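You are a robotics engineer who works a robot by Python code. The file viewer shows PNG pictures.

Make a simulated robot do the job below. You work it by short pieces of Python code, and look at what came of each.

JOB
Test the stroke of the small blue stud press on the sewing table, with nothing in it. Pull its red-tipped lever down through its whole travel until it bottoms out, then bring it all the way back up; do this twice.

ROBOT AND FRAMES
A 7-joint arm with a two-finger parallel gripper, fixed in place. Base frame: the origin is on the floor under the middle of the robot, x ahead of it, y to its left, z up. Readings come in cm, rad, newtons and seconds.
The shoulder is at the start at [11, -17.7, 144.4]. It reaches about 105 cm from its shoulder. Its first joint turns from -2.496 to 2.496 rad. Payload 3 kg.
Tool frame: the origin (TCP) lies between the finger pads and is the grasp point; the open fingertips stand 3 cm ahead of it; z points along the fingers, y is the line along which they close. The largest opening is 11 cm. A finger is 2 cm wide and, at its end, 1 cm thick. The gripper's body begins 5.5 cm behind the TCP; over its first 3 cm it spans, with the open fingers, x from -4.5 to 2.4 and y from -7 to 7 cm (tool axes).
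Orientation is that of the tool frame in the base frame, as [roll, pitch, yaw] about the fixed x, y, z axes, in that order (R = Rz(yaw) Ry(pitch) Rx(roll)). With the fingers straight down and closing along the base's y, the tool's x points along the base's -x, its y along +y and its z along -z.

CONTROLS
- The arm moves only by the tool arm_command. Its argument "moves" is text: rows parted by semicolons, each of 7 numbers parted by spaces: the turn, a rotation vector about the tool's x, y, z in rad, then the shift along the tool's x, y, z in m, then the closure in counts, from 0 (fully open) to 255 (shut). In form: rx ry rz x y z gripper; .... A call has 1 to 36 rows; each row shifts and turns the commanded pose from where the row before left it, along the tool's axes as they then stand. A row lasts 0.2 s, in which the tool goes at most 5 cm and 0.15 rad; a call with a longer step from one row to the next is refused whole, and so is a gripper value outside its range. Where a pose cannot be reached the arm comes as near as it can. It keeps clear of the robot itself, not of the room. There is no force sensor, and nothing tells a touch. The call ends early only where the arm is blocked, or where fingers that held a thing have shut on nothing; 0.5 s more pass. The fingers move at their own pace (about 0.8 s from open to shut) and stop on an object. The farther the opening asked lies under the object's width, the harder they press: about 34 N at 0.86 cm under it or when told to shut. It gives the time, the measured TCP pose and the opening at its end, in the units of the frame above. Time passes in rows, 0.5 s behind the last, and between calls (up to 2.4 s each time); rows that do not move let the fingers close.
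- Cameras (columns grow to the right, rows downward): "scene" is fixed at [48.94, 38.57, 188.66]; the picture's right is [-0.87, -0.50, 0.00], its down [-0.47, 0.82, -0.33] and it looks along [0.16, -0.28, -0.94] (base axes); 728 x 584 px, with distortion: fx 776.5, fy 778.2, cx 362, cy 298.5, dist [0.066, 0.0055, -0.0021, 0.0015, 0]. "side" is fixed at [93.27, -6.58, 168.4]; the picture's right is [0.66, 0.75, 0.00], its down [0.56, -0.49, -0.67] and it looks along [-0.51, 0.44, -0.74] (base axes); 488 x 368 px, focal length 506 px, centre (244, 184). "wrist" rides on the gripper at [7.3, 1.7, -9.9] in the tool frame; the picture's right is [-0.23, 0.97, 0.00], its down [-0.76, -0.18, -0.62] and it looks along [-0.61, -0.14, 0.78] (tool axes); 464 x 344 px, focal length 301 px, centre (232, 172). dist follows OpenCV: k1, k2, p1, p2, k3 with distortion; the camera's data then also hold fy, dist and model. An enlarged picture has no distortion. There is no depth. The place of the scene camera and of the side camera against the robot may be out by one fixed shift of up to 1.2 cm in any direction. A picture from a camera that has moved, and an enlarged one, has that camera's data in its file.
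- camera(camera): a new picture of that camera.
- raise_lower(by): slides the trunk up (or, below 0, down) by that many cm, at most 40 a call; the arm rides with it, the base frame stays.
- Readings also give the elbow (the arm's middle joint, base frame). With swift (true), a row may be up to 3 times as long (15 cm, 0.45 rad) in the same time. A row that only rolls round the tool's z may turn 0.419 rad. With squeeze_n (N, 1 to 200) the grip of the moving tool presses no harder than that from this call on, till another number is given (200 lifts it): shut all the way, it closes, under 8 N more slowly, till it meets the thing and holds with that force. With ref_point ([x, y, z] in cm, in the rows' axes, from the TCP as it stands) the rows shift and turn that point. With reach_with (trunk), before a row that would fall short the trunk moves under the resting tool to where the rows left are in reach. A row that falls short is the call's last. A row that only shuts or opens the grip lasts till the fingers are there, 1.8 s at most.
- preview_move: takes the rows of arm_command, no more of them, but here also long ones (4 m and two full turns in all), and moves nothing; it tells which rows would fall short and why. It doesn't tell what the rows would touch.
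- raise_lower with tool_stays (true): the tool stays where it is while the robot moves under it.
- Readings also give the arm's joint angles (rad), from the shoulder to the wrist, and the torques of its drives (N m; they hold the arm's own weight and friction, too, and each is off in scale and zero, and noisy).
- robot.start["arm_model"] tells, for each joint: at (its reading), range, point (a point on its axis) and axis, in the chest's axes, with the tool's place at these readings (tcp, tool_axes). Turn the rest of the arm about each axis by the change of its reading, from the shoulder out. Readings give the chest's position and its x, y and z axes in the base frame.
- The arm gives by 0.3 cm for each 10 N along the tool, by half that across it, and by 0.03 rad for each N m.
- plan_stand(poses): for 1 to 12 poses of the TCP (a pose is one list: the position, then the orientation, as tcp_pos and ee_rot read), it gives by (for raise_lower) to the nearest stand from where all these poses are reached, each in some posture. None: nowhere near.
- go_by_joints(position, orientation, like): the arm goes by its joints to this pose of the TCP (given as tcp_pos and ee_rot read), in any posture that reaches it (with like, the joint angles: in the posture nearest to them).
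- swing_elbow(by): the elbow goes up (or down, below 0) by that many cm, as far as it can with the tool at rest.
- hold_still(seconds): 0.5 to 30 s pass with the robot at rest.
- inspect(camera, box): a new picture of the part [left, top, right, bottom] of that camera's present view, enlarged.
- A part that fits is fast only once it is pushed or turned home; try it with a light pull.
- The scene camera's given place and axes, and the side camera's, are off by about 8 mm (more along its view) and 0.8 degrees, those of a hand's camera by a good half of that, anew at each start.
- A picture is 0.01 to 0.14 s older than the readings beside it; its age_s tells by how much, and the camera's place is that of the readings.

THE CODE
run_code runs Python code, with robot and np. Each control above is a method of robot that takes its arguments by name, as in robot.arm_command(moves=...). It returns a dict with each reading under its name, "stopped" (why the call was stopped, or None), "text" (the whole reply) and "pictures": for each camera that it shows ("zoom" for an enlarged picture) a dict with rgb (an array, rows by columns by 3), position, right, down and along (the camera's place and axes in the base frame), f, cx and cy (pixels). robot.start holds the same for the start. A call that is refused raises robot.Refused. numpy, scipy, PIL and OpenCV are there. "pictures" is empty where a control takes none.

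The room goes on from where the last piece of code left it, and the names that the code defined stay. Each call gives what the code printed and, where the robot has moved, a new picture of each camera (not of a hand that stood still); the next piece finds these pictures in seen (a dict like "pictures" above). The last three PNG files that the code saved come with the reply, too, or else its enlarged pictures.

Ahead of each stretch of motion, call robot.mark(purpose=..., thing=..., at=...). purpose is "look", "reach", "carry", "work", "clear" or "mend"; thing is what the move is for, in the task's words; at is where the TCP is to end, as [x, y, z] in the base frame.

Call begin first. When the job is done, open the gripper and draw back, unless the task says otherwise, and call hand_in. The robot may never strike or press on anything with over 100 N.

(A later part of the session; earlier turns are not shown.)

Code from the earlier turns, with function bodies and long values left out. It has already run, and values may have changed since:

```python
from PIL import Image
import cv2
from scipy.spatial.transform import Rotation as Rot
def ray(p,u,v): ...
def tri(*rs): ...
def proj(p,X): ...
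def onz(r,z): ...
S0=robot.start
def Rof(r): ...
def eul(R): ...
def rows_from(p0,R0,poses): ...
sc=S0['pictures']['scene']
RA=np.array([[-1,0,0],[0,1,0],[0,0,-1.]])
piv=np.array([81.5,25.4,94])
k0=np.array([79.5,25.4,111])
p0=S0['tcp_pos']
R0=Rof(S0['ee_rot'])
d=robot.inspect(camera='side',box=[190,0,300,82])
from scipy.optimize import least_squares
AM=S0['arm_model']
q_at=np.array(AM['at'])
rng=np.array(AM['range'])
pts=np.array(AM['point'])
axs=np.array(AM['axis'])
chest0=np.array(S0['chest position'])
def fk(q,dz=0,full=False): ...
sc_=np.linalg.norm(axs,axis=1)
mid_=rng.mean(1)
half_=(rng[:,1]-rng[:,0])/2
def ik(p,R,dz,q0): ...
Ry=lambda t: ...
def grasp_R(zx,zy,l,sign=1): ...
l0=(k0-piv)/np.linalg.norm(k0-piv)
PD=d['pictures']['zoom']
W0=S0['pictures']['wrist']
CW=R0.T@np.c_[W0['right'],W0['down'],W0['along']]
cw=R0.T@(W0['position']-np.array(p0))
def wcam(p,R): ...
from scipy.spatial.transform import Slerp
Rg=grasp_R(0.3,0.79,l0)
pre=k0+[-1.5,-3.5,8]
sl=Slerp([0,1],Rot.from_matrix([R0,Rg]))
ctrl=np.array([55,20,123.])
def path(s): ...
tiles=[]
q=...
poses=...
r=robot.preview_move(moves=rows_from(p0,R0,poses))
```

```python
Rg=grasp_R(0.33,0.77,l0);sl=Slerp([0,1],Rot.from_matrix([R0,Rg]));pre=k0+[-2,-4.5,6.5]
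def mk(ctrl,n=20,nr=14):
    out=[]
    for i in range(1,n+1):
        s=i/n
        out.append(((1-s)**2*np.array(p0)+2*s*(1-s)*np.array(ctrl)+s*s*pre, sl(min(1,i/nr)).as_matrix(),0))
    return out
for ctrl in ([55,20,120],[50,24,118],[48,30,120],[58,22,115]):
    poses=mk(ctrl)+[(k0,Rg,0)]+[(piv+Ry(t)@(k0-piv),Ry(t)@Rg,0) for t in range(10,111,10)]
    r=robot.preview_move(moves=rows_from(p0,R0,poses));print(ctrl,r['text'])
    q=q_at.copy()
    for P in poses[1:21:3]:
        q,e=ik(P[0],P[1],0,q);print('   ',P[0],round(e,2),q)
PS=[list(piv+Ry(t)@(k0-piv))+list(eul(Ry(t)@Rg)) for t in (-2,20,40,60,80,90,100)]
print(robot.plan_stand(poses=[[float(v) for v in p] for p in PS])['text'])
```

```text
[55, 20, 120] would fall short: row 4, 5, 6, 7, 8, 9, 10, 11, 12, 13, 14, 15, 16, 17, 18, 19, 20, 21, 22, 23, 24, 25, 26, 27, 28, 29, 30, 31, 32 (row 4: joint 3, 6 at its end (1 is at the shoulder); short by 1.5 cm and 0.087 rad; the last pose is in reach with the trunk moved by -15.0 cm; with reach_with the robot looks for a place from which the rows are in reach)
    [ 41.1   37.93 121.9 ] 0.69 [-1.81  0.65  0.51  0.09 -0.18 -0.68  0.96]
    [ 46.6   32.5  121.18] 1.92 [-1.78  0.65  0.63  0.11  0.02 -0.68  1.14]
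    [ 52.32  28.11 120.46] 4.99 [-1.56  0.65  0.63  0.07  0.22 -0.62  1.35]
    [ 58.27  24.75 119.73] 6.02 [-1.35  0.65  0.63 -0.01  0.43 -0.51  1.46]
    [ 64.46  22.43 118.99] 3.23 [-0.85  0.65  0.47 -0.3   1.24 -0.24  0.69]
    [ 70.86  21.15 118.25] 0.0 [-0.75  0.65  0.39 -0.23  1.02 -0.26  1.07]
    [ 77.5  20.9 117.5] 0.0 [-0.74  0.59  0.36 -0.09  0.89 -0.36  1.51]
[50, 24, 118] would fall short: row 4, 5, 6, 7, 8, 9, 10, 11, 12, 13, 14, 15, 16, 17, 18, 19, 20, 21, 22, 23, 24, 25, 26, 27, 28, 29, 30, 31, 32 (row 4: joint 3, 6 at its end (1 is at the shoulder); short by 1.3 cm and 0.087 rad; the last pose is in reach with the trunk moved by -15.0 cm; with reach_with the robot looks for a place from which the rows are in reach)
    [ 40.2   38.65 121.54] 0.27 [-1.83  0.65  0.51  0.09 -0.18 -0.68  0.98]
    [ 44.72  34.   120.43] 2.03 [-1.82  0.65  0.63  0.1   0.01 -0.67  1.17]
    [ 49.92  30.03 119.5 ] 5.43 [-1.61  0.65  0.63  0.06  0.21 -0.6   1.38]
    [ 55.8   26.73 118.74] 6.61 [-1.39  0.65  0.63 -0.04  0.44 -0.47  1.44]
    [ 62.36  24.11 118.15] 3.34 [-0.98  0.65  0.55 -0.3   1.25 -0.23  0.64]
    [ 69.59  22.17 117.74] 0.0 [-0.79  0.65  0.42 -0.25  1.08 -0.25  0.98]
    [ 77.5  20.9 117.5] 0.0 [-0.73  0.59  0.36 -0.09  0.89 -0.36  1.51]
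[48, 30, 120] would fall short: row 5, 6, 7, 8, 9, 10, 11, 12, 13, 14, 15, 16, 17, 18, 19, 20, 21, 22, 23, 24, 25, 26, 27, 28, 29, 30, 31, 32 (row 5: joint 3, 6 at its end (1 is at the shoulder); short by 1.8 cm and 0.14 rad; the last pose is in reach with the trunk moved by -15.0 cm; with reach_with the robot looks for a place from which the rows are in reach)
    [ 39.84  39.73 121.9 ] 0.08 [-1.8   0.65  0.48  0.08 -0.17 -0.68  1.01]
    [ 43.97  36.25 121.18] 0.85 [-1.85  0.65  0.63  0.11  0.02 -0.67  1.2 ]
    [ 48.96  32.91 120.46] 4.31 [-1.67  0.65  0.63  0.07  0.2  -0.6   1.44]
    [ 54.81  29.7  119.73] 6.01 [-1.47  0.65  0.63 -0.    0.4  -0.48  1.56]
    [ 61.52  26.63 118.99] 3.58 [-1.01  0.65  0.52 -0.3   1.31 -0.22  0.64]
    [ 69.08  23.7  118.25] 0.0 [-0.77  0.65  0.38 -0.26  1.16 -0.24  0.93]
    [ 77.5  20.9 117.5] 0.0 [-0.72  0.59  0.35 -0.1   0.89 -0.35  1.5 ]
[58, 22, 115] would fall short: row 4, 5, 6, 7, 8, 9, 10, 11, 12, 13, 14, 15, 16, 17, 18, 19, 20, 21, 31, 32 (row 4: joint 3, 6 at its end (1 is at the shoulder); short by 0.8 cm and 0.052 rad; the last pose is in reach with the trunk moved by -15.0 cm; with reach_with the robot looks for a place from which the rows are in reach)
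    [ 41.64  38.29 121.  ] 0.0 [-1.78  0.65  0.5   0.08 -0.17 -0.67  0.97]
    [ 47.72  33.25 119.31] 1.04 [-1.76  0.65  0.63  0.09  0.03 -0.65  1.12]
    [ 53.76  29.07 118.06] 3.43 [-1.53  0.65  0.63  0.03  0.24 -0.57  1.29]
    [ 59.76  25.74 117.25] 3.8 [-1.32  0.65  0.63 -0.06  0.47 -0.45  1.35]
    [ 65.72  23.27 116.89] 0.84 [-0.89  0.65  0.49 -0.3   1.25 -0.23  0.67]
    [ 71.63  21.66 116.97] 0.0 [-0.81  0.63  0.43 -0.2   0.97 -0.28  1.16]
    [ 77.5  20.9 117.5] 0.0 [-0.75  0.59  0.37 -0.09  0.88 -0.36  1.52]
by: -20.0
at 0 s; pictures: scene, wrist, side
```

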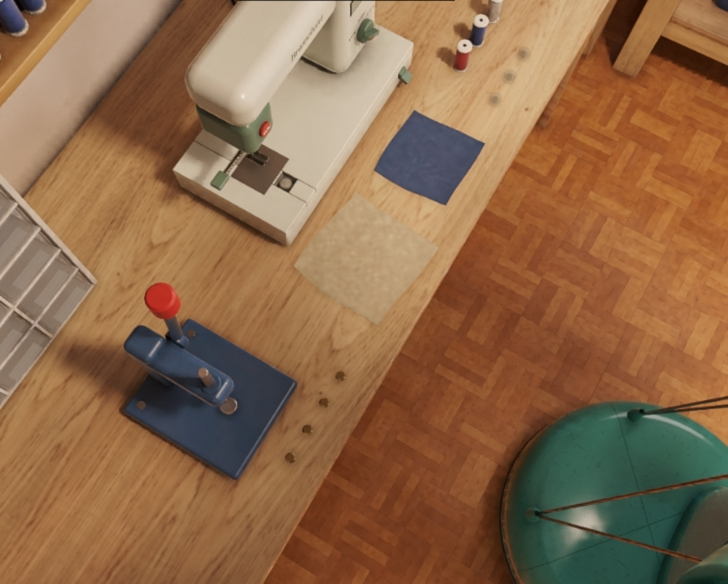

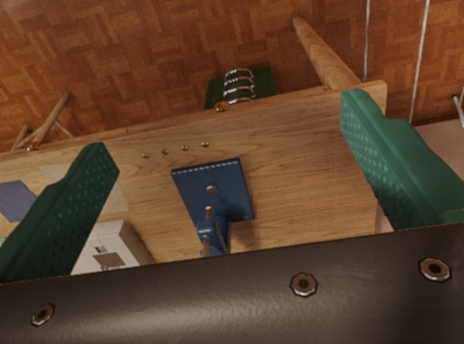

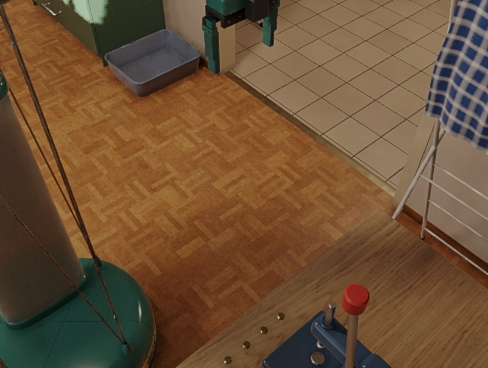

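```python
def ik3(p,R,dz,q3,q0):
    idx=[0,1,3,4,5,6]
    def full(x):
        q=np.zeros(7);q[idx]=x;q[2]=q3;return q
    def f(x):
        a,B=fk(full(x),dz);return np.r_[(a-p),30*Rot.from_matrix(B.T@R).as_rotvec()]
    s=least_squares(f,np.clip(q0,rng[:,0]+1e-3,rng[:,1]-1e-3)[idx],bounds=(rng[idx,0],rng[idx,1]),max_nfev=40)
    return full(s.x),np.linalg.norm(s.fun)
for dz in (0,-12):
    for q3 in (-0.2,0.05,0.3):
        print('dz',dz,'q3',q3);q=np.array([-0.63,0.48,0.23,0.05,0.97,-0.39,1.81])
        for t in (0,15,30,45,60,75,90,100):
            q,e=ik3(piv+Ry(t)@(k0-piv),Ry(t)@Rg,dz,q3,q);P=fk(q,dz,True)[2]
            print('   ',t,round(e,2),q,P[3],P[5])
```

```text
dz 0 q3 -0.2
    0 1.14 [-0.11  0.45 -0.2   0.14  0.52 -0.38  2.3 ] [ 56.16  -4.56 122.89] [ 71.8   10.12 121.71]
    15 0.0 [-0.21  0.33 -0.2   0.36  0.32 -0.49  2.27] [ 50.11  -1.15 110.16] [ 66.19  10.38 118.52]
    30 0.0 [-0.28  0.25 -0.2   0.43  0.26 -0.46  2.06] [ 44.19   0.32 103.78] [ 60.37  10.39 113.72]
    45 0.0 [-0.3   0.19 -0.2   0.45  0.31 -0.38  1.76] [39.18 -0.29 99.51] [ 55.98  10.39 107.58]
    60 0.0 [-0.23  0.16 -0.2   0.38  0.67 -0.25  1.18] [37.01 -3.19 97.23] [ 53.33  10.39 100.51]
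    75 0.0 [-0.16  0.16 -0.2   0.07  2.39 -0.3  -1.04] [38.16 -4.9  97.38] [52.61 10.38 93.02]
    90 2.59 [-0.14  0.22 -0.2  -0.11  2.55 -0.49 -1.59] [ 43.7   -4.94 101.16] [52.09  9.82 88.  ]
    100 6.63 [-0.11  0.21 -0.2  -0.1   2.49 -0.5  -1.72] [ 43.11  -5.93 100.38] [51.26  8.92 87.17]
dz 0 q3 0.05
    0 0.0 [-0.4   0.5   0.05  0.01  0.87 -0.33  1.86] [ 57.64  -2.82 128.67] [ 73.06  10.39 121.65]
    15 0.82 [-0.42  0.54  0.05 -0.3   2.18 -0.27  0.  ] [ 57.14  -2.   132.97] [ 67.09  10.49 118.59]
    30 5.55 [-0.45  0.5   0.05 -0.3   2.35 -0.34 -0.36] [ 56.79  -0.39 128.35] [ 66.26  11.02 112.8 ]
    45 7.44 [-0.51  0.44  0.05 -0.3   2.55 -0.46 -0.74] [ 55.02   1.97 121.32] [ 62.99  11.49 103.79]
    60 5.99 [-0.59  0.38  0.05 -0.3   2.69 -0.57 -1.03] [ 52.06   4.06 115.22] [58.14 11.62 96.04]
    75 2.16 [-0.63  0.35  0.05 -0.3   2.76 -0.64 -1.27] [ 49.66   4.78 111.26] [54.18 10.9  91.16]
    90 0.0 [-0.64  0.26  0.05 -0.17  2.79 -0.61 -1.36] [ 44.99   1.92 103.22] [53.85 10.38 85.57]
    100 3.51 [-0.62  0.22  0.05 -0.11  2.77 -0.58 -1.44] [ 42.72  -0.46 100.06] [53.39  9.26 84.14]
dz 0 q3 0.3
    0 0.0 [-0.73  0.47  0.3   0.07  0.95 -0.4   1.88] [ 54.99  -0.46 125.8 ] [ 73.06  10.39 121.65]
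    15 0.0 [-0.71  0.54  0.3  -0.28  1.91 -0.28  0.12] [ 55.22  -1.31 132.82] [ 66.19  10.39 118.53]
    30 4.22 [-0.76  0.5   0.3  -0.3   2.17 -0.35 -0.3 ] [ 54.53   1.   129.02] [ 64.81  11.02 113.04]
    45 6.18 [-0.85  0.44  0.3  -0.3   2.42 -0.47 -0.62] [ 52.27   4.36 122.4 ] [ 61.73  11.62 104.52]
    60 4.77 [-0.98  0.38  0.3  -0.3   2.68 -0.58 -0.83] [ 48.19   7.77 116.12] [56.95 11.77 96.91]
    75 0.89 [-1.07  0.33  0.3  -0.3   2.85 -0.66 -0.98] [ 44.69   9.32 111.91] [53.17 10.7  92.22]
    90 3.47 [-1.07  0.28  0.3  -0.24  2.86 -0.66 -1.11] [ 43.32   6.56 107.47] [53.92  8.34 88.87]
    100 6.55 [-1.05  0.25  0.3  -0.19  2.86 -0.66 -1.2 ] [ 42.59   4.29 105.07] [54.62  6.91 87.47]
dz -12 q3 -0.2
    0 0.96 [-0.11  0.52 -0.2   0.14  0.55 -0.43  2.44] [ 56.64  -4.68 119.02] [ 72.    10.13 121.46]
    15 0.0 [-0.09  0.61 -0.2  -0.13  1.26 -0.19  1.36] [ 55.26  -5.61 127.8 ] [ 66.19  10.39 118.52]
    30 5.8 [-0.12  0.58 -0.2  -0.14  1.47 -0.16  0.92] [ 55.59  -4.24 125.22] [ 65.49  12.68 116.43]
    45 10.63 [-0.12  0.39 -0.2   0.05  1.6  -0.15  0.49] [ 54.39  -4.06 104.75] [ 65.48  14.29 103.31]
    60 7.22 [-0.22  0.22 -0.2   0.2   1.9  -0.13 -0.11] [42.67 -2.16 89.31] [55.43 14.38 94.31]
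    75 0.0 [-0.26  0.16 -0.2   0.43  0.7  -0.26  1.04] [36.96 -2.26 85.48] [52.61 10.39 93.  ]
    90 0.0 [-0.17  0.17 -0.2   0.14  2.25 -0.3  -1.  ] [38.64 -4.79 85.68] [53.85 10.38 85.57]
    100 0.0 [-0.13  0.21 -0.2  -0.01  2.41 -0.44 -1.48] [43.19 -5.24 88.65] [55.74 10.38 80.9 ]
dz -12 q3 0.05
    0 0.0 [-0.41  0.58  0.05 -0.    0.77 -0.37  2.03] [ 56.54  -2.73 125.72] [ 73.06  10.39 121.64]
    15 0.2 [-0.4   0.62  0.05 -0.3   1.93 -0.22  0.31] [ 55.38  -3.76 130.41] [ 66.4   10.42 118.61]
    30 6.29 [-0.42  0.6   0.05 -0.3   2.06 -0.26 -0.02] [ 55.94  -2.69 127.83] [ 67.    11.1  115.63]
    45 10.59 [-0.45  0.54  0.05 -0.3   2.29 -0.36 -0.49] [ 56.72  -0.8  120.92] [ 67.34  11.54 106.9 ]
    60 11.17 [-0.51  0.46  0.05 -0.3   2.52 -0.51 -0.93] [ 55.38   2.15 111.76] [64.09 12.35 94.98]
    75 8.38 [-0.57  0.41  0.05 -0.3   2.63 -0.61 -1.23] [ 53.11   3.84 105.65] [59.82 12.36 87.1 ]
    90 3.67 [-0.58  0.37  0.05 -0.3   2.64 -0.68 -1.48] [ 51.75   3.75 102.14] [56.87 11.31 82.69]
    100 1.06 [-0.57  0.35  0.05 -0.27  2.61 -0.68 -1.6 ] [51.09  2.65 99.72] [56.74 10.58 80.57]
dz -12 q3 0.3
    0 0.0 [-0.74  0.5   0.3   0.17  0.83 -0.51  2.26] [ 55.    -0.15 116.69] [ 73.06  10.38 121.64]
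    15 0.0 [-0.71  0.4   0.3   0.37  0.88 -0.53  2.54] [ 54.14  -2.43 106.18] [ 66.19  10.38 118.52]
    30 0.0 [-0.72  0.33  0.3   0.46  0.79 -0.51  2.59] [ 51.94  -3.84 100.  ] [ 60.37  10.38 113.72]
    45 0.0 [-0.76  0.26  0.3   0.52  0.61 -0.45  2.53] [48.48 -4.86 94.44] [ 55.99  10.38 107.58]
    60 0.0 [-0.83  0.2   0.3   0.53  0.42 -0.35  2.4 ] [44.21 -5.87 89.84] [ 53.34  10.38 100.51]
    75 0.0 [-0.92  0.15  0.3   0.49  0.23 -0.21  2.27] [40.47 -6.31 87.05] [52.61 10.38 93.  ]
    90 0.0 [-0.98  0.14  0.3   0.4   0.26 -0.04  2.  ] [39.28 -5.37 86.57] [53.86 10.39 85.56]
    100 0.0 [-1.07  0.16  0.3   0.29  0.05  0.11  2.04] [38.93 -1.16 87.63] [55.74 10.39 80.89]
at 0 s; pictures: none, as the robot has not moved
```

```python
for dz in (0,-6):
    for q3 in (0.1,0.3):
        print('dz',dz,'q3',q3);q=np.array([-0.72,0.33,0.3,0.46,0.79,-0.51,2.5])
        for P_ in (k0+[-8,-4,5],k0+[-2,-4.5,6.5],k0-8*Rg[:,2]):
            q,e=ik3(P_,Rg,dz,q3,q);P=fk(q,dz,True)[2];print('   pre',P_,round(e,2),q,P[3],P[5])
        for t in (0,15,30,45,60,75,90,100):
            q[3]=max(q[3],0.3)
            q,e=ik3(piv+Ry(t)@(k0-piv),Ry(t)@Rg,dz,q3,q);P=fk(q,dz,True)[2]
            print('   ',t,round(e,2),q,P[3],P[5])
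```

```text
dz 0 q3 0.1
   pre [ 71.5  21.4 116. ] 0.0 [-0.42  0.36  0.1   0.43  0.84 -0.62  2.77] [ 54.57  -5.77 112.37] [ 65.06   6.38 126.64]
   pre [ 77.5  20.9 117.5] 0.0 [-0.4   0.4   0.1   0.33  0.81 -0.57  2.56] [ 56.63  -5.87 117.42] [ 71.06   5.88 128.14]
   pre [ 76.86  19.24 115.37] 0.0 [-0.38  0.38  0.1   0.35  0.84 -0.57  2.57] [ 56.15  -7.47 115.01] [ 70.42   4.22 126.01]
    0 0.0 [-0.48  0.42  0.1   0.22  0.76 -0.46  2.3 ] [ 56.03  -2.41 118.85] [ 73.06  10.38 121.64]
    15 0.0 [-0.51  0.33  0.1   0.38  0.67 -0.48  2.42] [ 51.93  -2.79 109.33] [ 66.19  10.38 118.52]
    30 0.0 [-0.56  0.26  0.1   0.45  0.56 -0.45  2.34] [ 47.38  -3.18 103.29] [ 60.37  10.38 113.72]
    45 0.0 [-0.62  0.2   0.1   0.47  0.47 -0.36  2.17] [42.64 -4.01 98.83] [ 55.98  10.38 107.58]
    60 0.0 [-0.65  0.16  0.1   0.44  0.51 -0.23  1.88] [39.25 -5.27 96.26] [ 53.34  10.39 100.51]
    75 2.65 [-0.66  0.15  0.1   0.39  0.73 -0.12  1.41] [37.59 -5.88 95.22] [50.67 11.16 94.96]
    90 0.0 [-0.85  0.21  0.1   0.18 -0.26  0.2   2.11] [38.72  3.31 99.07] [53.86 10.39 85.56]
    100 3.68 [-0.85  0.22  0.1   0.14 -0.25  0.27  1.95] [39.44  3.82 99.81] [53.26  9.21 84.26]
dz 0 q3 0.3
   pre [ 71.5  21.4 116. ] 0.0 [-0.62  0.36  0.3   0.4   1.06 -0.57  2.78] [ 54.15  -7.46 114.36] [ 65.06   6.38 126.64]
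   pre [ 77.5  20.9 117.5] 0.0 [-0.63  0.41  0.3   0.29  1.   -0.55  2.49] [ 55.49  -5.85 119.12] [ 71.06   5.88 128.14]
   pre [ 76.86  19.24 115.37] 0.0 [-0.59  0.38  0.3   0.32  1.05 -0.55  2.51] [ 55.23  -7.86 116.8 ] [ 70.42   4.22 126.01]
    0 0.0 [-0.73  0.45  0.3   0.12  0.95 -0.43  2.03] [ 54.76  -0.77 123.15] [ 73.06  10.39 121.64]
    15 0.0 [-0.72  0.33  0.3   0.34  0.91 -0.45  2.41] [ 51.72  -3.9  111.57] [ 66.19  10.38 118.52]
    30 0.0 [-0.76  0.26  0.3   0.43  0.76 -0.4   2.46] [ 48.18  -5.46 105.85] [ 60.37  10.38 113.72]
    45 0.0 [-0.83  0.19  0.3   0.46  0.56 -0.32  2.42] [ 43.99  -6.37 101.51] [ 55.98  10.38 107.58]
    60 0.0 [-0.94  0.14  0.3   0.44  0.34 -0.19  2.36] [39.99 -6.36 98.75] [ 53.34  10.38 100.51]
    75 0.0 [-1.01  0.13  0.3   0.35  0.41 -0.03  2.04] [38.56 -4.99 98.27] [52.61 10.39 93.  ]
    90 1.51 [-1.18  0.19  0.3   0.15  0.08  0.21  2.11] [ 37.94   3.7  101.11] [52.82  9.93 86.92]
    100 5.36 [-1.18  0.18  0.3   0.15  0.1   0.24  1.97] [ 37.52   2.87 100.44] [52.09  8.74 85.78]
dz -6 q3 0.1
   pre [ 71.5  21.4 116. ] 0.0 [-0.42  0.4   0.1   0.42  0.86 -0.64  2.84] [ 56.23  -5.15 110.81] [ 65.06   6.38 126.64]
   pre [ 77.5  20.9 117.5] 0.0 [-0.41  0.44  0.1   0.32  0.81 -0.59  2.61] [ 57.62  -5.4  115.75] [ 71.06   5.88 128.14]
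   pre [ 76.86  19.24 115.37] 0.0 [-0.38  0.42  0.1   0.35  0.85 -0.6   2.64] [ 57.41  -7.02 113.13] [ 70.42   4.22 126.01]
    0 0.0 [-0.48  0.44  0.1   0.24  0.74 -0.5   2.4 ] [ 56.61  -2.09 115.7 ] [ 73.06  10.38 121.64]
    15 0.0 [-0.51  0.36  0.1   0.39  0.66 -0.53  2.5 ] [ 53.47  -2.11 106.53] [ 66.19  10.38 118.52]
    30 0.0 [-0.56  0.29  0.1   0.47  0.56 -0.5   2.42] [ 49.45  -2.18 100.14] [ 60.37  10.38 113.72]
    45 0.0 [-0.61  0.23  0.1   0.51  0.45 -0.43  2.26] [44.75 -2.84 94.91] [ 55.98  10.38 107.58]
    60 0.0 [-0.65  0.18  0.1   0.5   0.41 -0.31  2.02] [40.51 -4.19 91.31] [ 53.34  10.39 100.51]
    75 0.0 [-0.59  0.17  0.1   0.4   0.97 -0.15  1.22] [40.07 -6.85 90.36] [52.61 10.39 93.  ]
    90 0.0 [-0.88  0.16  0.1   0.32 -0.52  0.07  2.41] [35.31  0.47 89.94] [53.86 10.38 85.56]
    100 0.03 [-0.84  0.24  0.1   0.13 -0.29  0.27  1.99] [40.96  4.82 95.49] [55.72 10.38 80.91]
dz -6 q3 0.3
   pre [ 71.5  21.4 116. ] 0.0 [-0.62  0.4   0.3   0.4   1.07 -0.61  2.83] [ 55.45  -6.52 112.41] [ 65.06   6.38 126.64]
   pre [ 77.5  20.9 117.5] 0.0 [-0.64  0.45  0.3   0.29  0.98 -0.58  2.53] [ 56.17  -5.03 117.15] [ 71.06   5.88 128.14]
   pre [ 76.86  19.24 115.37] 0.0 [-0.6   0.42  0.3   0.32  1.03 -0.58  2.57] [ 56.19  -7.13 114.6 ] [ 70.42   4.22 126.01]
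    0 0.0 [-0.73  0.46  0.3   0.17  0.89 -0.48  2.22] [ 54.95  -0.74 118.5 ] [ 73.06  10.38 121.64]
    15 0.0 [-0.71  0.36  0.3   0.36  0.89 -0.49  2.5 ] [ 53.02  -3.32 108.5 ] [ 66.19  10.38 118.52]
    30 0.0 [-0.73  0.29  0.3   0.45  0.76 -0.46  2.54] [ 50.07  -4.8  102.53] [ 60.37  10.38 113.72]
    45 0.0 [-0.79  0.22  0.3   0.5   0.57 -0.39  2.48] [46.09 -5.83 97.53] [ 55.98  10.38 107.58]
    60 0.0 [-0.88  0.17  0.3   0.49  0.37 -0.28  2.38] [41.83 -6.5  93.88] [ 53.34  10.38 100.51]
    75 0.0 [-1.02  0.12  0.3   0.43  0.02 -0.12  2.43] [38.01 -5.33 91.9 ] [52.61 10.38 93.  ]
    90 0.0 [-1.07  0.14  0.3   0.3   0.18  0.07  2.05] [38.22 -2.45 92.79] [53.86 10.39 85.56]
    100 1.7 [-1.15  0.2   0.3   0.15  0.02  0.24  2.03] [38.84  3.96 95.84] [54.49  9.83 82.35]
at 0 s; pictures: none, as the robot has not moved
```

```python
DZ=-10
R1=Ry(22)@Rg;p1=np.array([69,19.5,115.])
q1,e=ik3(p1,R1,DZ,0.3,np.array([-0.62,0.36,0.3,0.45,1.0,-0.57,2.6]));print(q1,e)
hand=np.array([[x,y,z] for x in (-1,1) for y in (-6.5,6.5) for z in (3,0,-3)]+[[x,y,-6] for x in (-4.5,2.4) for y in (-7,0,7)])
def segd(X,A,B):
    t=np.clip((X-A)@(B-A)/((B-A)@(B-A)),0,1);return np.linalg.norm(X-A-t[:,None]*(B-A),axis=1).min()
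for s in np.linspace(0,1,11):
    p,R,P=fk(q_at+(q1-q_at)*s,DZ,True);X=p+hand@R.T
    print(round(s,1),p,R[:,2],'elbow',P[3],'lever %.1f'%segd(X,piv,np.array([79.3,25.4,114])),'ram %.1f'%segd(X,np.array([75,28.5,80]),np.array([75,28.5,101])))
w=wcam(p1,R1);print(w['position'],proj(w,piv),proj(w,k0),proj(w,[75.3,28.5,81]),proj(w,[75.3,28.5,100]))
```

```text
[-0.57  0.38  0.3   0.5   1.02 -0.6   2.83] 2.0465067736621802e-14
0.0 [ 37.5   42.11 112.56] [ 0.  0. -1.] elbow [ 24.9   24.68 132.52] lever 38.8 ram 38.0
0.1 [ 43.9   43.37 112.85] [ 0.04  0.16 -0.99] elbow [ 29.34  23.97 130.02] lever 34.5 ram 33.8
0.2 [ 50.31  43.54 113.6 ] [ 0.11  0.3  -0.95] elbow [ 33.77  22.58 127.44] lever 29.8 ram 29.4
0.3 [ 56.35  42.62 114.67] [ 0.19  0.42 -0.89] elbow [ 38.05  20.51 124.81] lever 24.4 ram 25.1
0.4 [ 61.66  40.71 115.88] [ 0.28  0.51 -0.81] elbow [ 42.08  17.78 122.13] lever 19.1 ram 21.2
0.5 [ 65.95  38.   117.03] [ 0.36  0.58 -0.73] elbow [ 45.74  14.43 119.42] lever 14.6 ram 18.1
0.6 [ 69.06  34.69 117.9 ] [ 0.43  0.64 -0.64] elbow [ 48.92  10.52 116.71] lever 11.5 ram 15.7
0.7 [ 70.88  31.03 118.29] [ 0.48  0.68 -0.55] elbow [ 51.52   6.13 114.  ] lever 8.9 ram 14.1
0.8 [ 71.43  27.19 118.01] [ 0.51  0.72 -0.48] elbow [ 53.48   1.35 111.32] lever 6.0 ram 13.3
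0.9 [ 70.77  23.32 116.94] [ 0.52  0.75 -0.42] elbow [ 54.71  -3.7  108.68] lever 5.0 ram 13.2
1.0 [ 69.   19.5 115. ] [ 0.51  0.77 -0.38] elbow [ 55.18  -8.9  106.1 ] lever 7.2 ram 14.2
[ 63.8   15.36 125.49] [252.18 177.06] [303.41  83.38] [183.25 208.99] [206.32 143.78]
at 0 s; pictures: none, as the robot has not moved
```

```python
R1=Ry(26)@Rg;p1=np.array([66.5,19.5,115.])
q1,e=ik3(p1,R1,DZ,0.28,q1);print(q1,e)
cl=min(segd(fk(q_at+(q1-q_at)*s,DZ)[0]+hand@fk(q_at+(q1-q_at)*s,DZ)[1].T,piv,np.array([79.3,25.4,114])) for s in np.linspace(0,1,41));print(cl)
assert e<0.01 and cl>6.5
robot.mark(purpose='reach',thing='red-tipped lever of the stud press',at=[float(v) for v in p1])
r=robot.raise_lower(by=DZ);print(r['text'])
r1=robot.go_by_joints(position=[float(v) for v in p1],orientation=[float(v) for v in eul(R1)],like=[float(v) for v in q1]);print(r1['text'])
```

```text
[-0.56  0.37  0.28  0.55  0.99 -0.62  2.89] 1.0385399018950814e-13
6.661105113568554
clock: 1.8
tcp_pos: [37.57, 42.29, 112.54]
ee_rot: [-3.139, -0.003, 3.14]
grip_width: 11.0
joint angles: [-1.644, 0.641, 0.309, 0.051, -0.227, -0.686, 0.946]
joint torques: [0.84, 14.69, -2.74, 5.18, 0.22, -0.18, -0.3]
elbow: [24.64, 24.38, 132.32]
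trunk travel left (down, up): [-65.1, 23.9]
chest position: [0.08, 0.09, 126.17]
chest axes: [[1.0, 0.0, -0.0008], [0.0, 1.0, -0.0008], [0.0008, 0.0008, 1.0]]
Traceback (most recent call last):
  File "code11", line 8, in <module>
    r1=robot.go_by_joints(position=[float(v) for v in p1],orientation=[float(v) for v in eul(R1)],like=[float(v) for v in q1]);print(r1['text'])
Refused: it found no way there; nothing moved
at 2 s; pictures: scene, wrist, side
```

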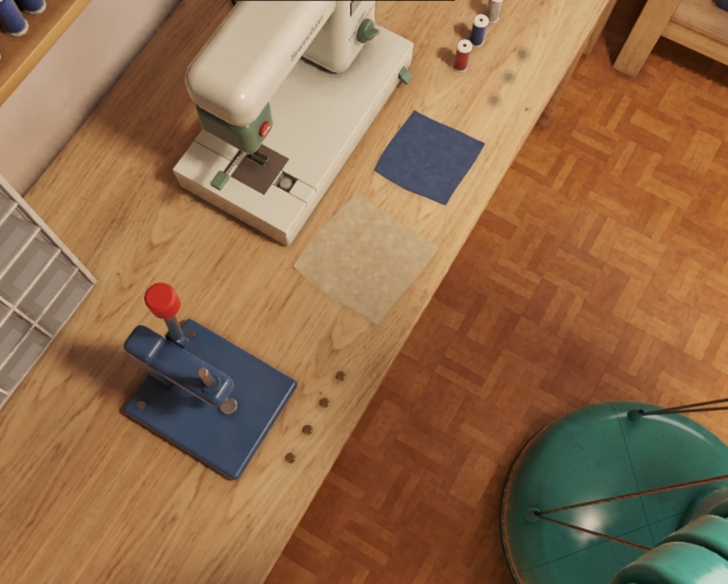

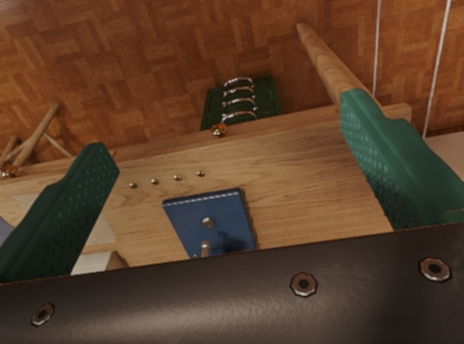

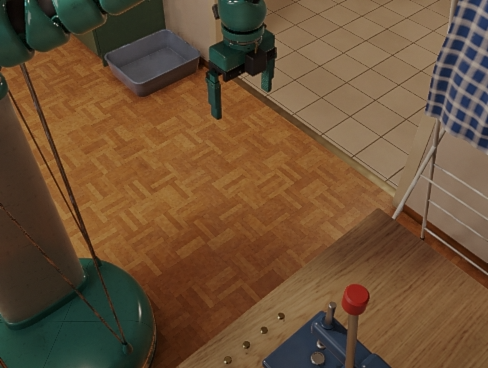

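```python
rA=r;seenA=dict(seen)
zA_w=robot.inspect(camera='wrist',box=[115,150,275,270])['pictures']['zoom']
zA_s=robot.inspect(camera='side',box=[190,45,300,128])['pictures']['zoom']
Image.fromarray(zA_w['rgb']).save('zA_w.png');Image.fromarray(zA_s['rgb']).save('zA_s.png')
pA=np.array(rA['tcp_pos']);RA_=Rof(rA['ee_rot']);qA=np.array(rA['joint angles']);DZ=rA['chest position'][2]-chest0[2]
def jpath(qa,qb,n): return [fk(qa+(qb-qa)*s,DZ)+(0,) for s in np.linspace(0,1,n+1)[1:]]
arc=[(piv+Ry(t)@(k0-piv),Ry(t)@Rg,0) for t in range(0,111,10)]
for pp,tt,q3 in (([66.5,19.5,115.],26,0.28),([67,20,114.],30,0.3),([68,21,117.],30,0.35)):
    qq,e=ik3(np.array(pp),Ry(tt)@Rg,DZ,q3,q1)
    poses=jpath(qA,qq,16)+[(k0-7*Rg[:,2]+[-2,0,0],Ry(8)@Rg,0)]+arc
    print(qq,robot.preview_move(moves=rows_from(pA,RA_,poses))['text'])
```

```text
[-0.56  0.36  0.28  0.55  0.99 -0.61  2.89] would fall short: row 29 (row 29: the arm can't take that pose from this posture; short by 0.4 cm and 0.017 rad; the last pose is in reach with the trunk moved by -5.0 cm; with reach_with the robot looks for a place from which the rows are in reach)
[-0.59  0.35  0.3   0.55  0.94 -0.59  2.83] would fall short: row 29 (row 29: the arm can't take that pose from this posture; short by 0.4 cm and 0.017 rad; the last pose is in reach with the trunk moved by -5.0 cm; with reach_with the robot looks for a place from which the rows are in reach)
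[-0.66  0.37  0.35  0.52  0.99 -0.58  2.8 ] would fall short: row 29 (row 29: the arm can't take that pose from this posture; short by 0.4 cm and 0.017 rad; the last pose is in reach with the trunk moved by -5.0 cm; with reach_with the robot looks for a place from which the rows are in reach)
at 2 s; pictures: scene, wrist, side, zA_w.png, zA_s.png
```

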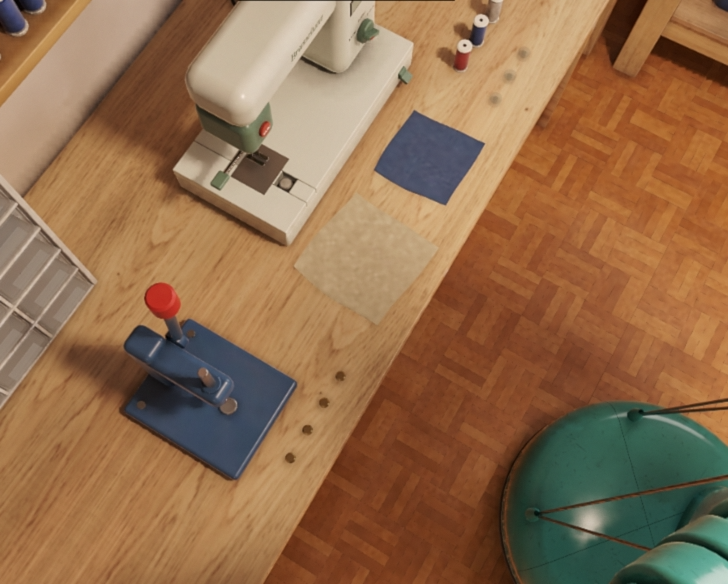

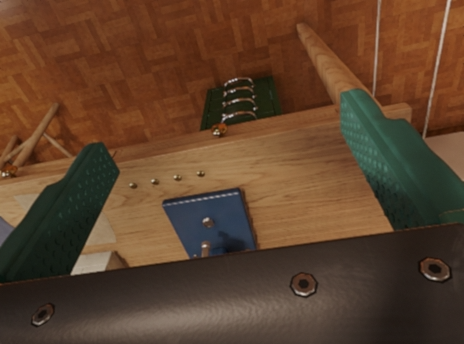

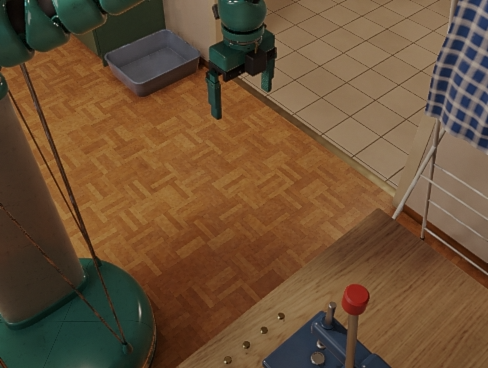

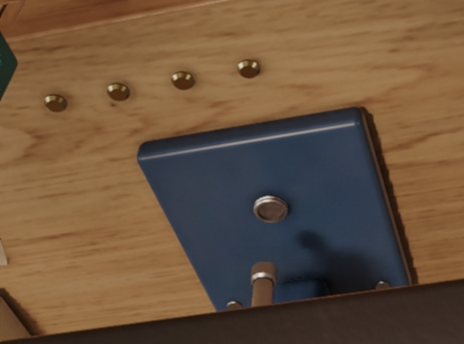

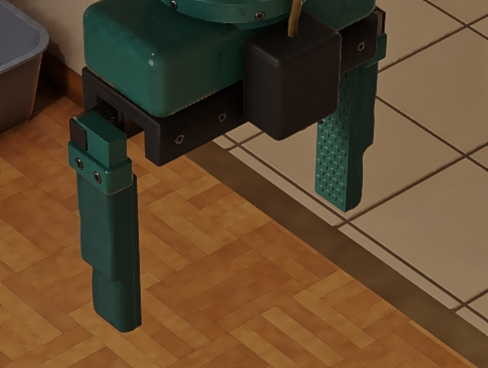

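```python
p1=np.array([67,20,114.]);R1=Ry(30)@Rg
q1,e=ik3(p1,R1,DZ,0.3,q1)
cl=min(segd(p+hand@R.T,piv,np.array([79.3,25.4,114])) for p,R,_ in jpath(qA,q1,40));print('clear',cl)
def maxstep(m):
    A=np.array([[float(v) for v in r.split()] for r in m.split(';')]);return np.linalg.norm(A[:,:3],axis=1).max(),np.linalg.norm(A[:,3:6],axis=1).max()
m=rows_from(pA,RA_,jpath(qA,q1,18));print(maxstep(m))
assert cl>5.5
robot.mark(purpose='reach',thing='red-tipped lever of the stud press',at=[float(v) for v in p1])
rB=robot.arm_command(moves=m);print(rB['text']);print(eul(R1))
```

```text
clear 5.777266305024128
(np.float64(0.17534291345817202), np.float64(0.038190183293616176))
Traceback (most recent call last):
  File "code13", line 10, in <module>
    rB=robot.arm_command(moves=m);print(rB['text']);print(eul(R1))
Refused: row 1 steps farther than a row can; nothing moved
at 2 s; pictures: scene, wrist, side
```

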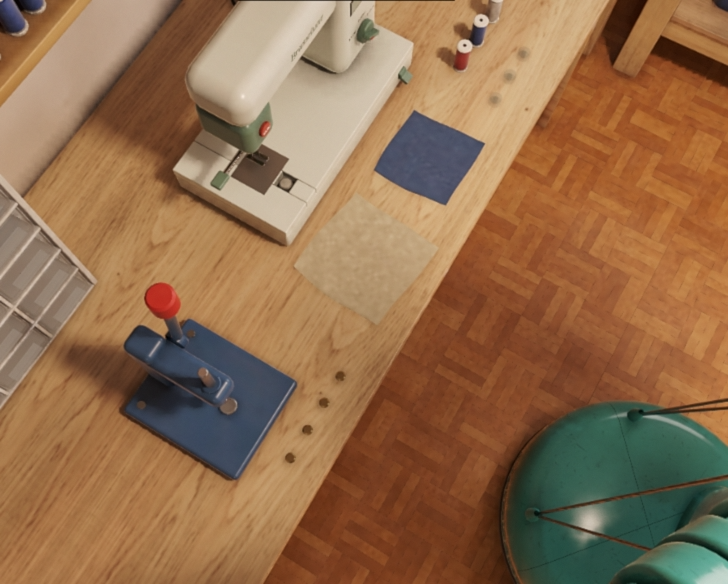

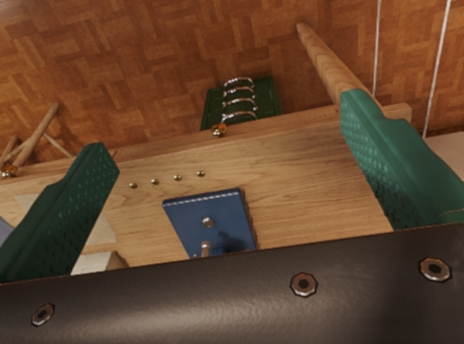

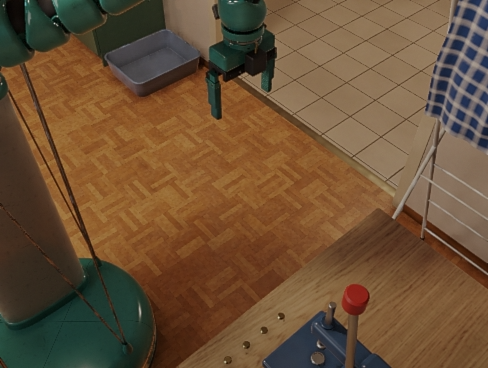

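```python
def resample(dense,mr=0.135,ms=4.0):
    c=[0]
    for A,B in zip(dense[:-1],dense[1:]):
        c.append(c[-1]+max(Rot.from_matrix(A[1].T@B[1]).magnitude()/mr,np.linalg.norm(A[0]-B[0])/ms))
    n=int(np.ceil(c[-1]));c=np.array(c)
    return [dense[int(np.argmin(abs(c-c[-1]*i/n)))] for i in range(1,n+1)]
way=resample([(pA,RA_,0)]+jpath(qA,q1,400))
m=rows_from(pA,RA_,way);print(len(way),maxstep(m))
pv=robot.preview_move(moves=rows_from(pA,RA_,way+[(k0-7*Rg[:,2]+[-2,0,0],Ry(8)@Rg,0)]+arc[:-1]));print(pv['text'],pv.get('would fall short'))
assert maxstep(m)[0]<0.15 and 'row ' not in pv['text']
robot.mark(purpose='reach',thing='red-tipped lever of the stud press',at=[float(v) for v in p1])
rB=robot.arm_command(moves=m);print(rB['text']);print(eul(R1))
```

```text
16 (np.float64(0.13645881649787234), np.float64(0.04009902866654004))
every row is in reach None
Traceback (most recent call last):
  File "code14", line 11, in <module>
    assert maxstep(m)[0]<0.15 and 'row ' not in pv['text']
           ^^^^^^^^^^^^^^^^^^^^^^^^^^^^^^^^^^^^^^^^^^^^^^^
AssertionError
at 2 s; pictures: scene, wrist, side
```

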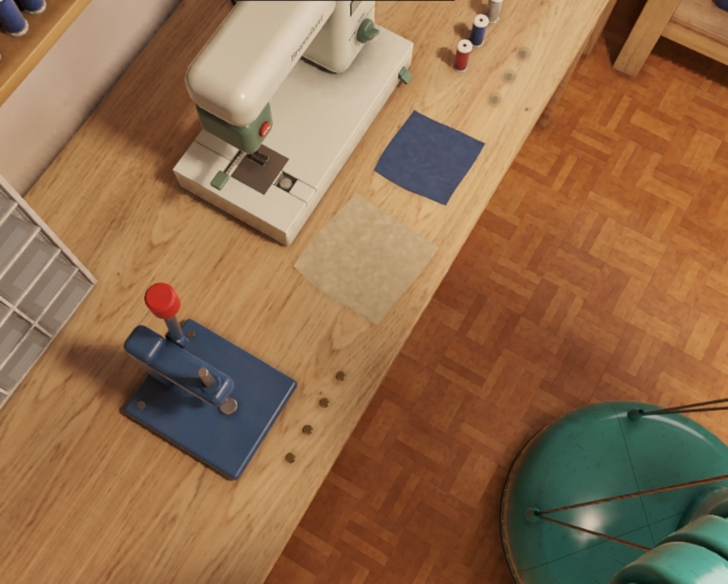

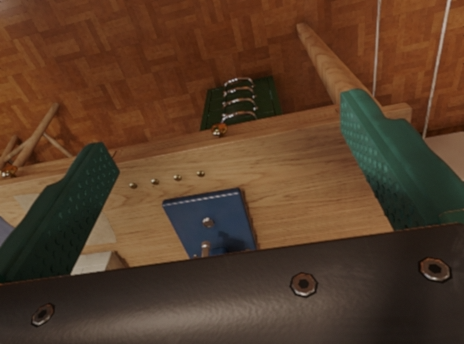

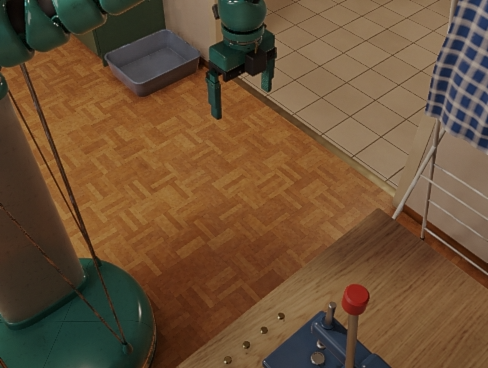

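```python
robot.mark(purpose='reach',thing='red-tipped lever of the stud press',at=[float(v) for v in p1])
rB=robot.arm_command(moves=m);print(rB['text']);print(eul(R1))
zB_w=robot.inspect(camera='wrist',box=[100,100,350,290])['pictures']['zoom']
Image.fromarray(zB_w['rgb']).resize((1392,1032),Image.LANCZOS).save('zB_w.png')
```

```text
clock: 6.5
tcp_pos: [67.05, 19.99, 114.04]
ee_rot: [2.067, -0.875, 2.126]
grip_width: 11.0
joint angles: [-0.737, 0.236, 0.559, 0.456, 1.22, -0.37, 2.594]
joint torques: [0.68, 12.53, 5.81, 1.62, -0.19, 1.08, -0.31]
elbow: [44.8, -12.93, 108.01]
joints allow a turn about the tool's z of: [0.349, -5.585]
trunk travel left (down, up): [-65.1, 23.9]
chest position: [0.17, -0.05, 125.93]
chest axes: [[1.0, 0.0, -0.0017], [0.0, 1.0, 0.0007], [0.0017, -0.0007, 1.0]]
[ 2.07 -0.87  2.12]
at 7 s; pictures: scene, wrist, side, zB_w.png
```

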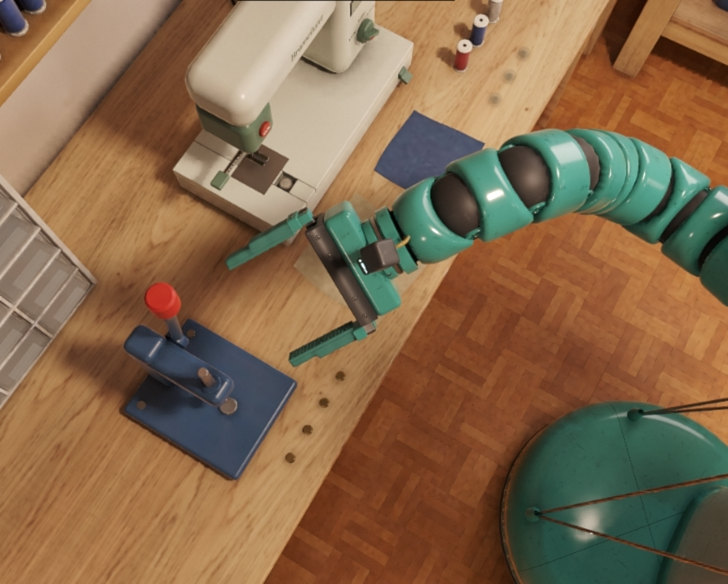

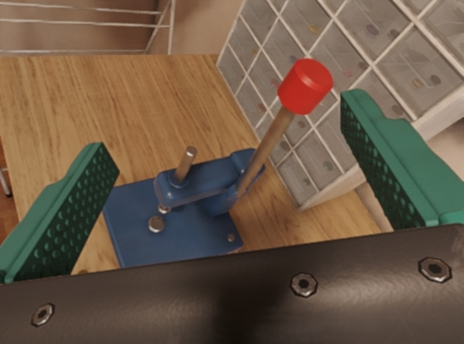

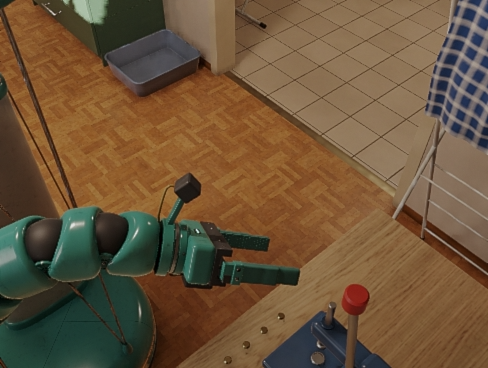

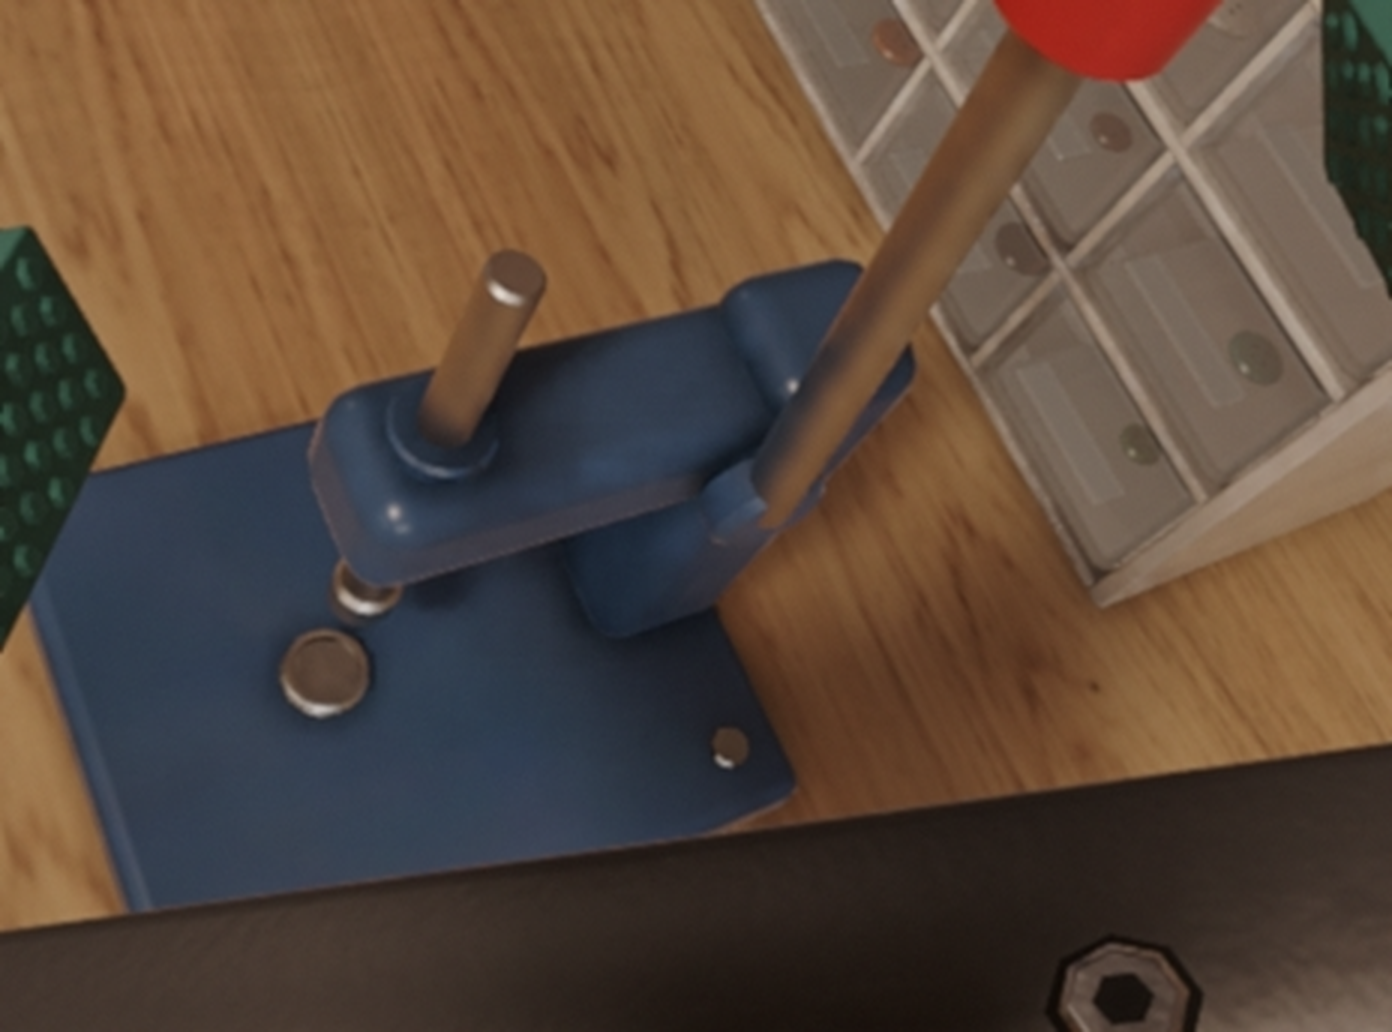

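```python
seenB=dict(seen)
def zoom(cam,box,name=None,k=2):
    p=robot.inspect(camera=cam,box=box)['pictures']['zoom']
    if name:
        h,w=p['rgb'].shape[:2];Image.fromarray(p['rgb']).resize((w*k,h*k),Image.LANCZOS).save(name+'.png')
    return p
zB_sc=zoom('scene',[200,190,400,385],'zB_sc')
zB_s=zoom('side',[210,210,310,300],'zB_s')
zB_k=zoom('wrist',[260,50,380,140],'zB_k')
```

```text
at 7 s; pictures: zB_sc.png, zB_s.png, zB_k.png
```

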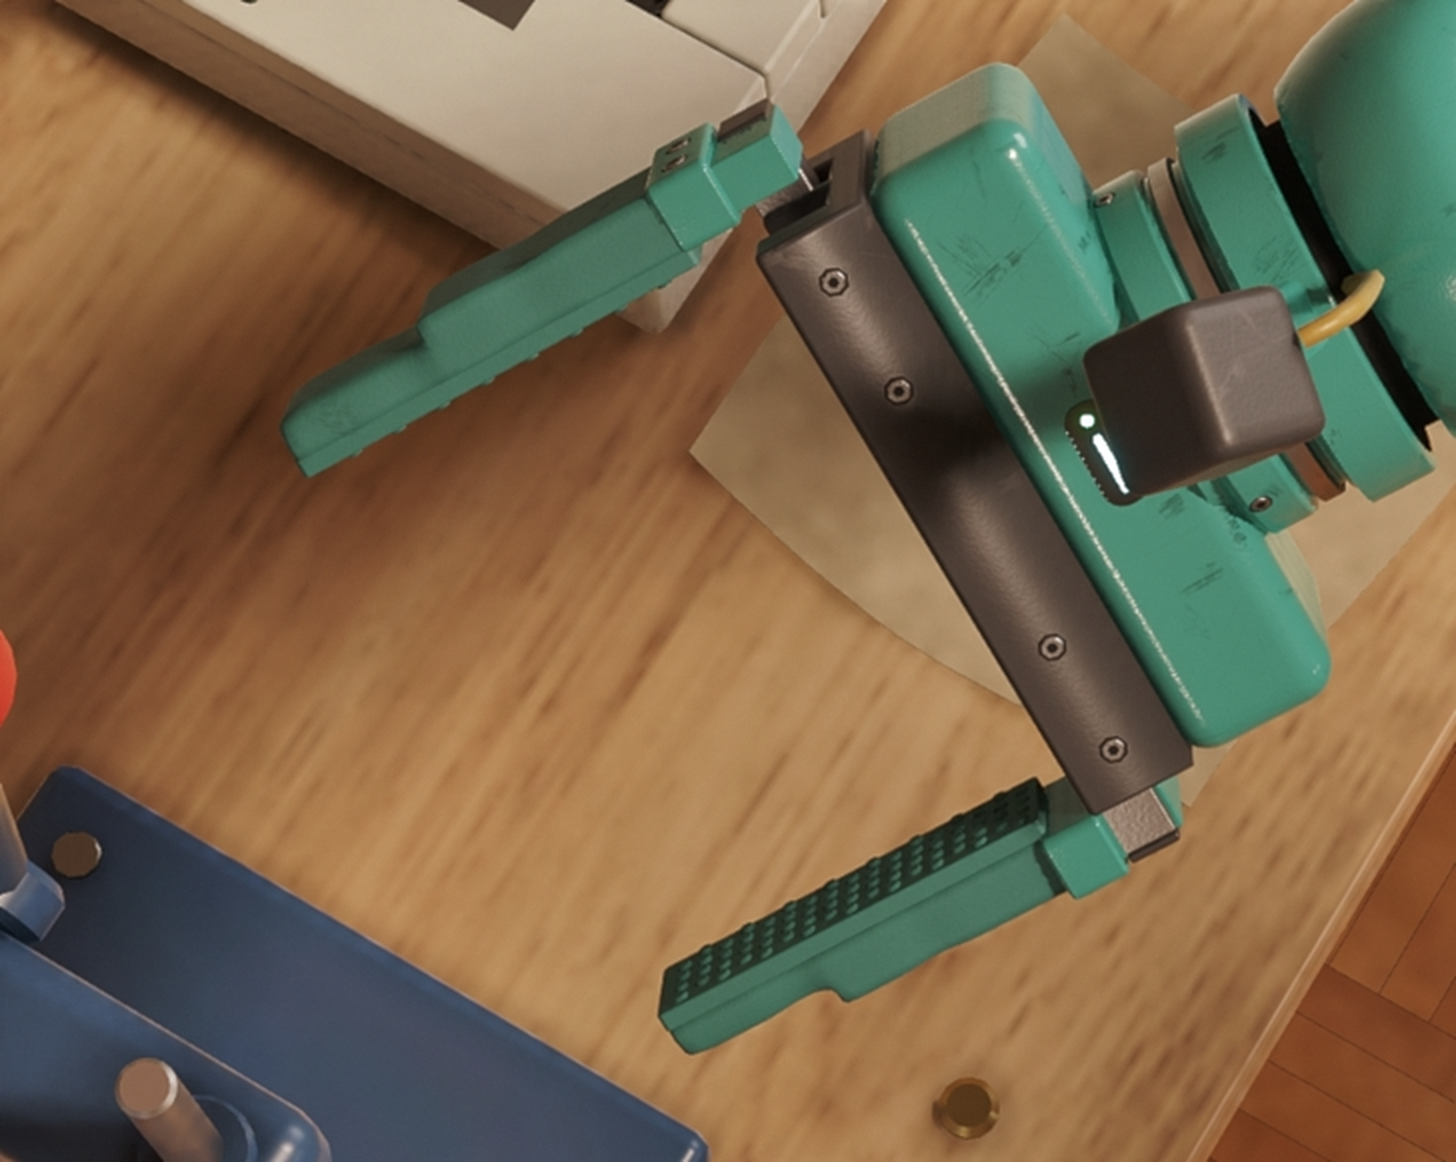

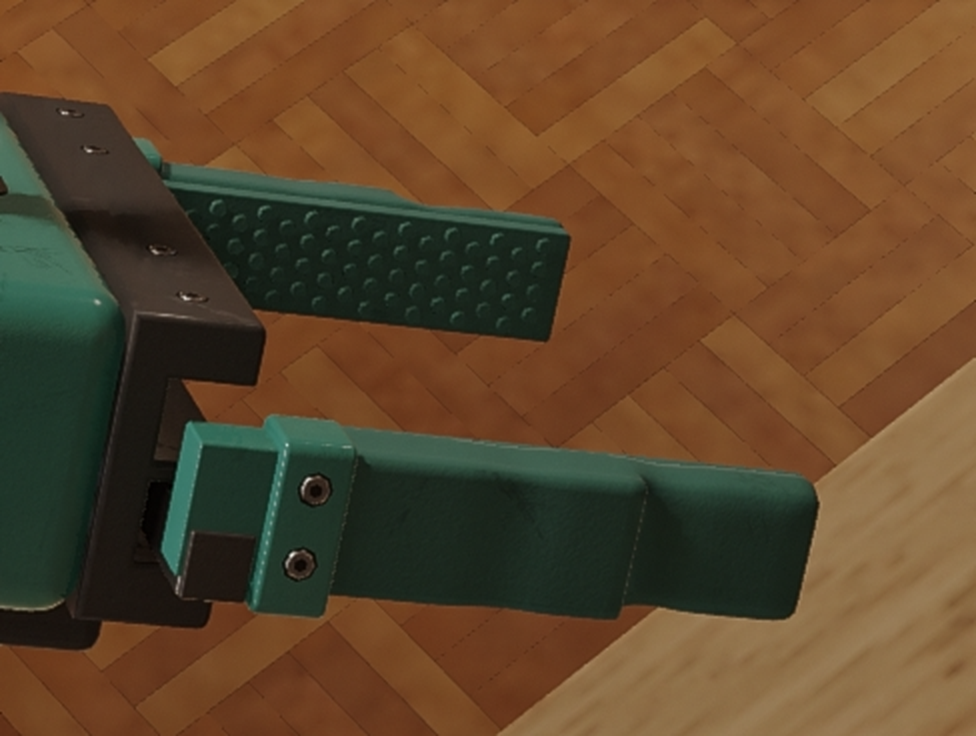

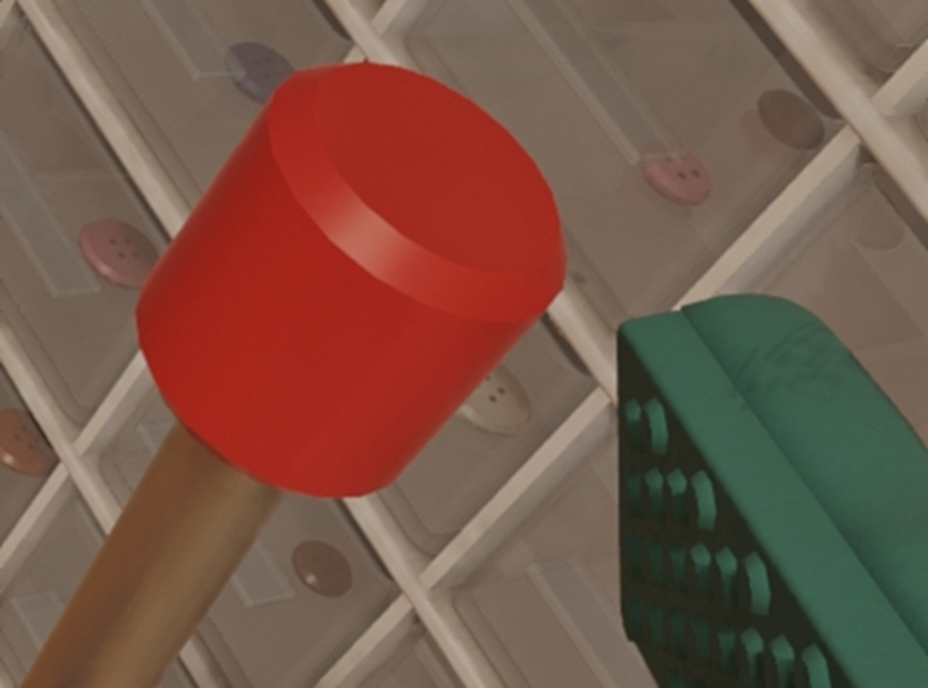

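```python
zB_h=zoom('wrist',[205,160,282,217],'zB_h')
zB_f=zoom('wrist',[70,130,190,240],'zB_f')
zB_st=zoom('side',[215,290,345,368],'zB_st')
```

```text
at 7 s; pictures: zB_h.png, zB_f.png, zB_st.png
```

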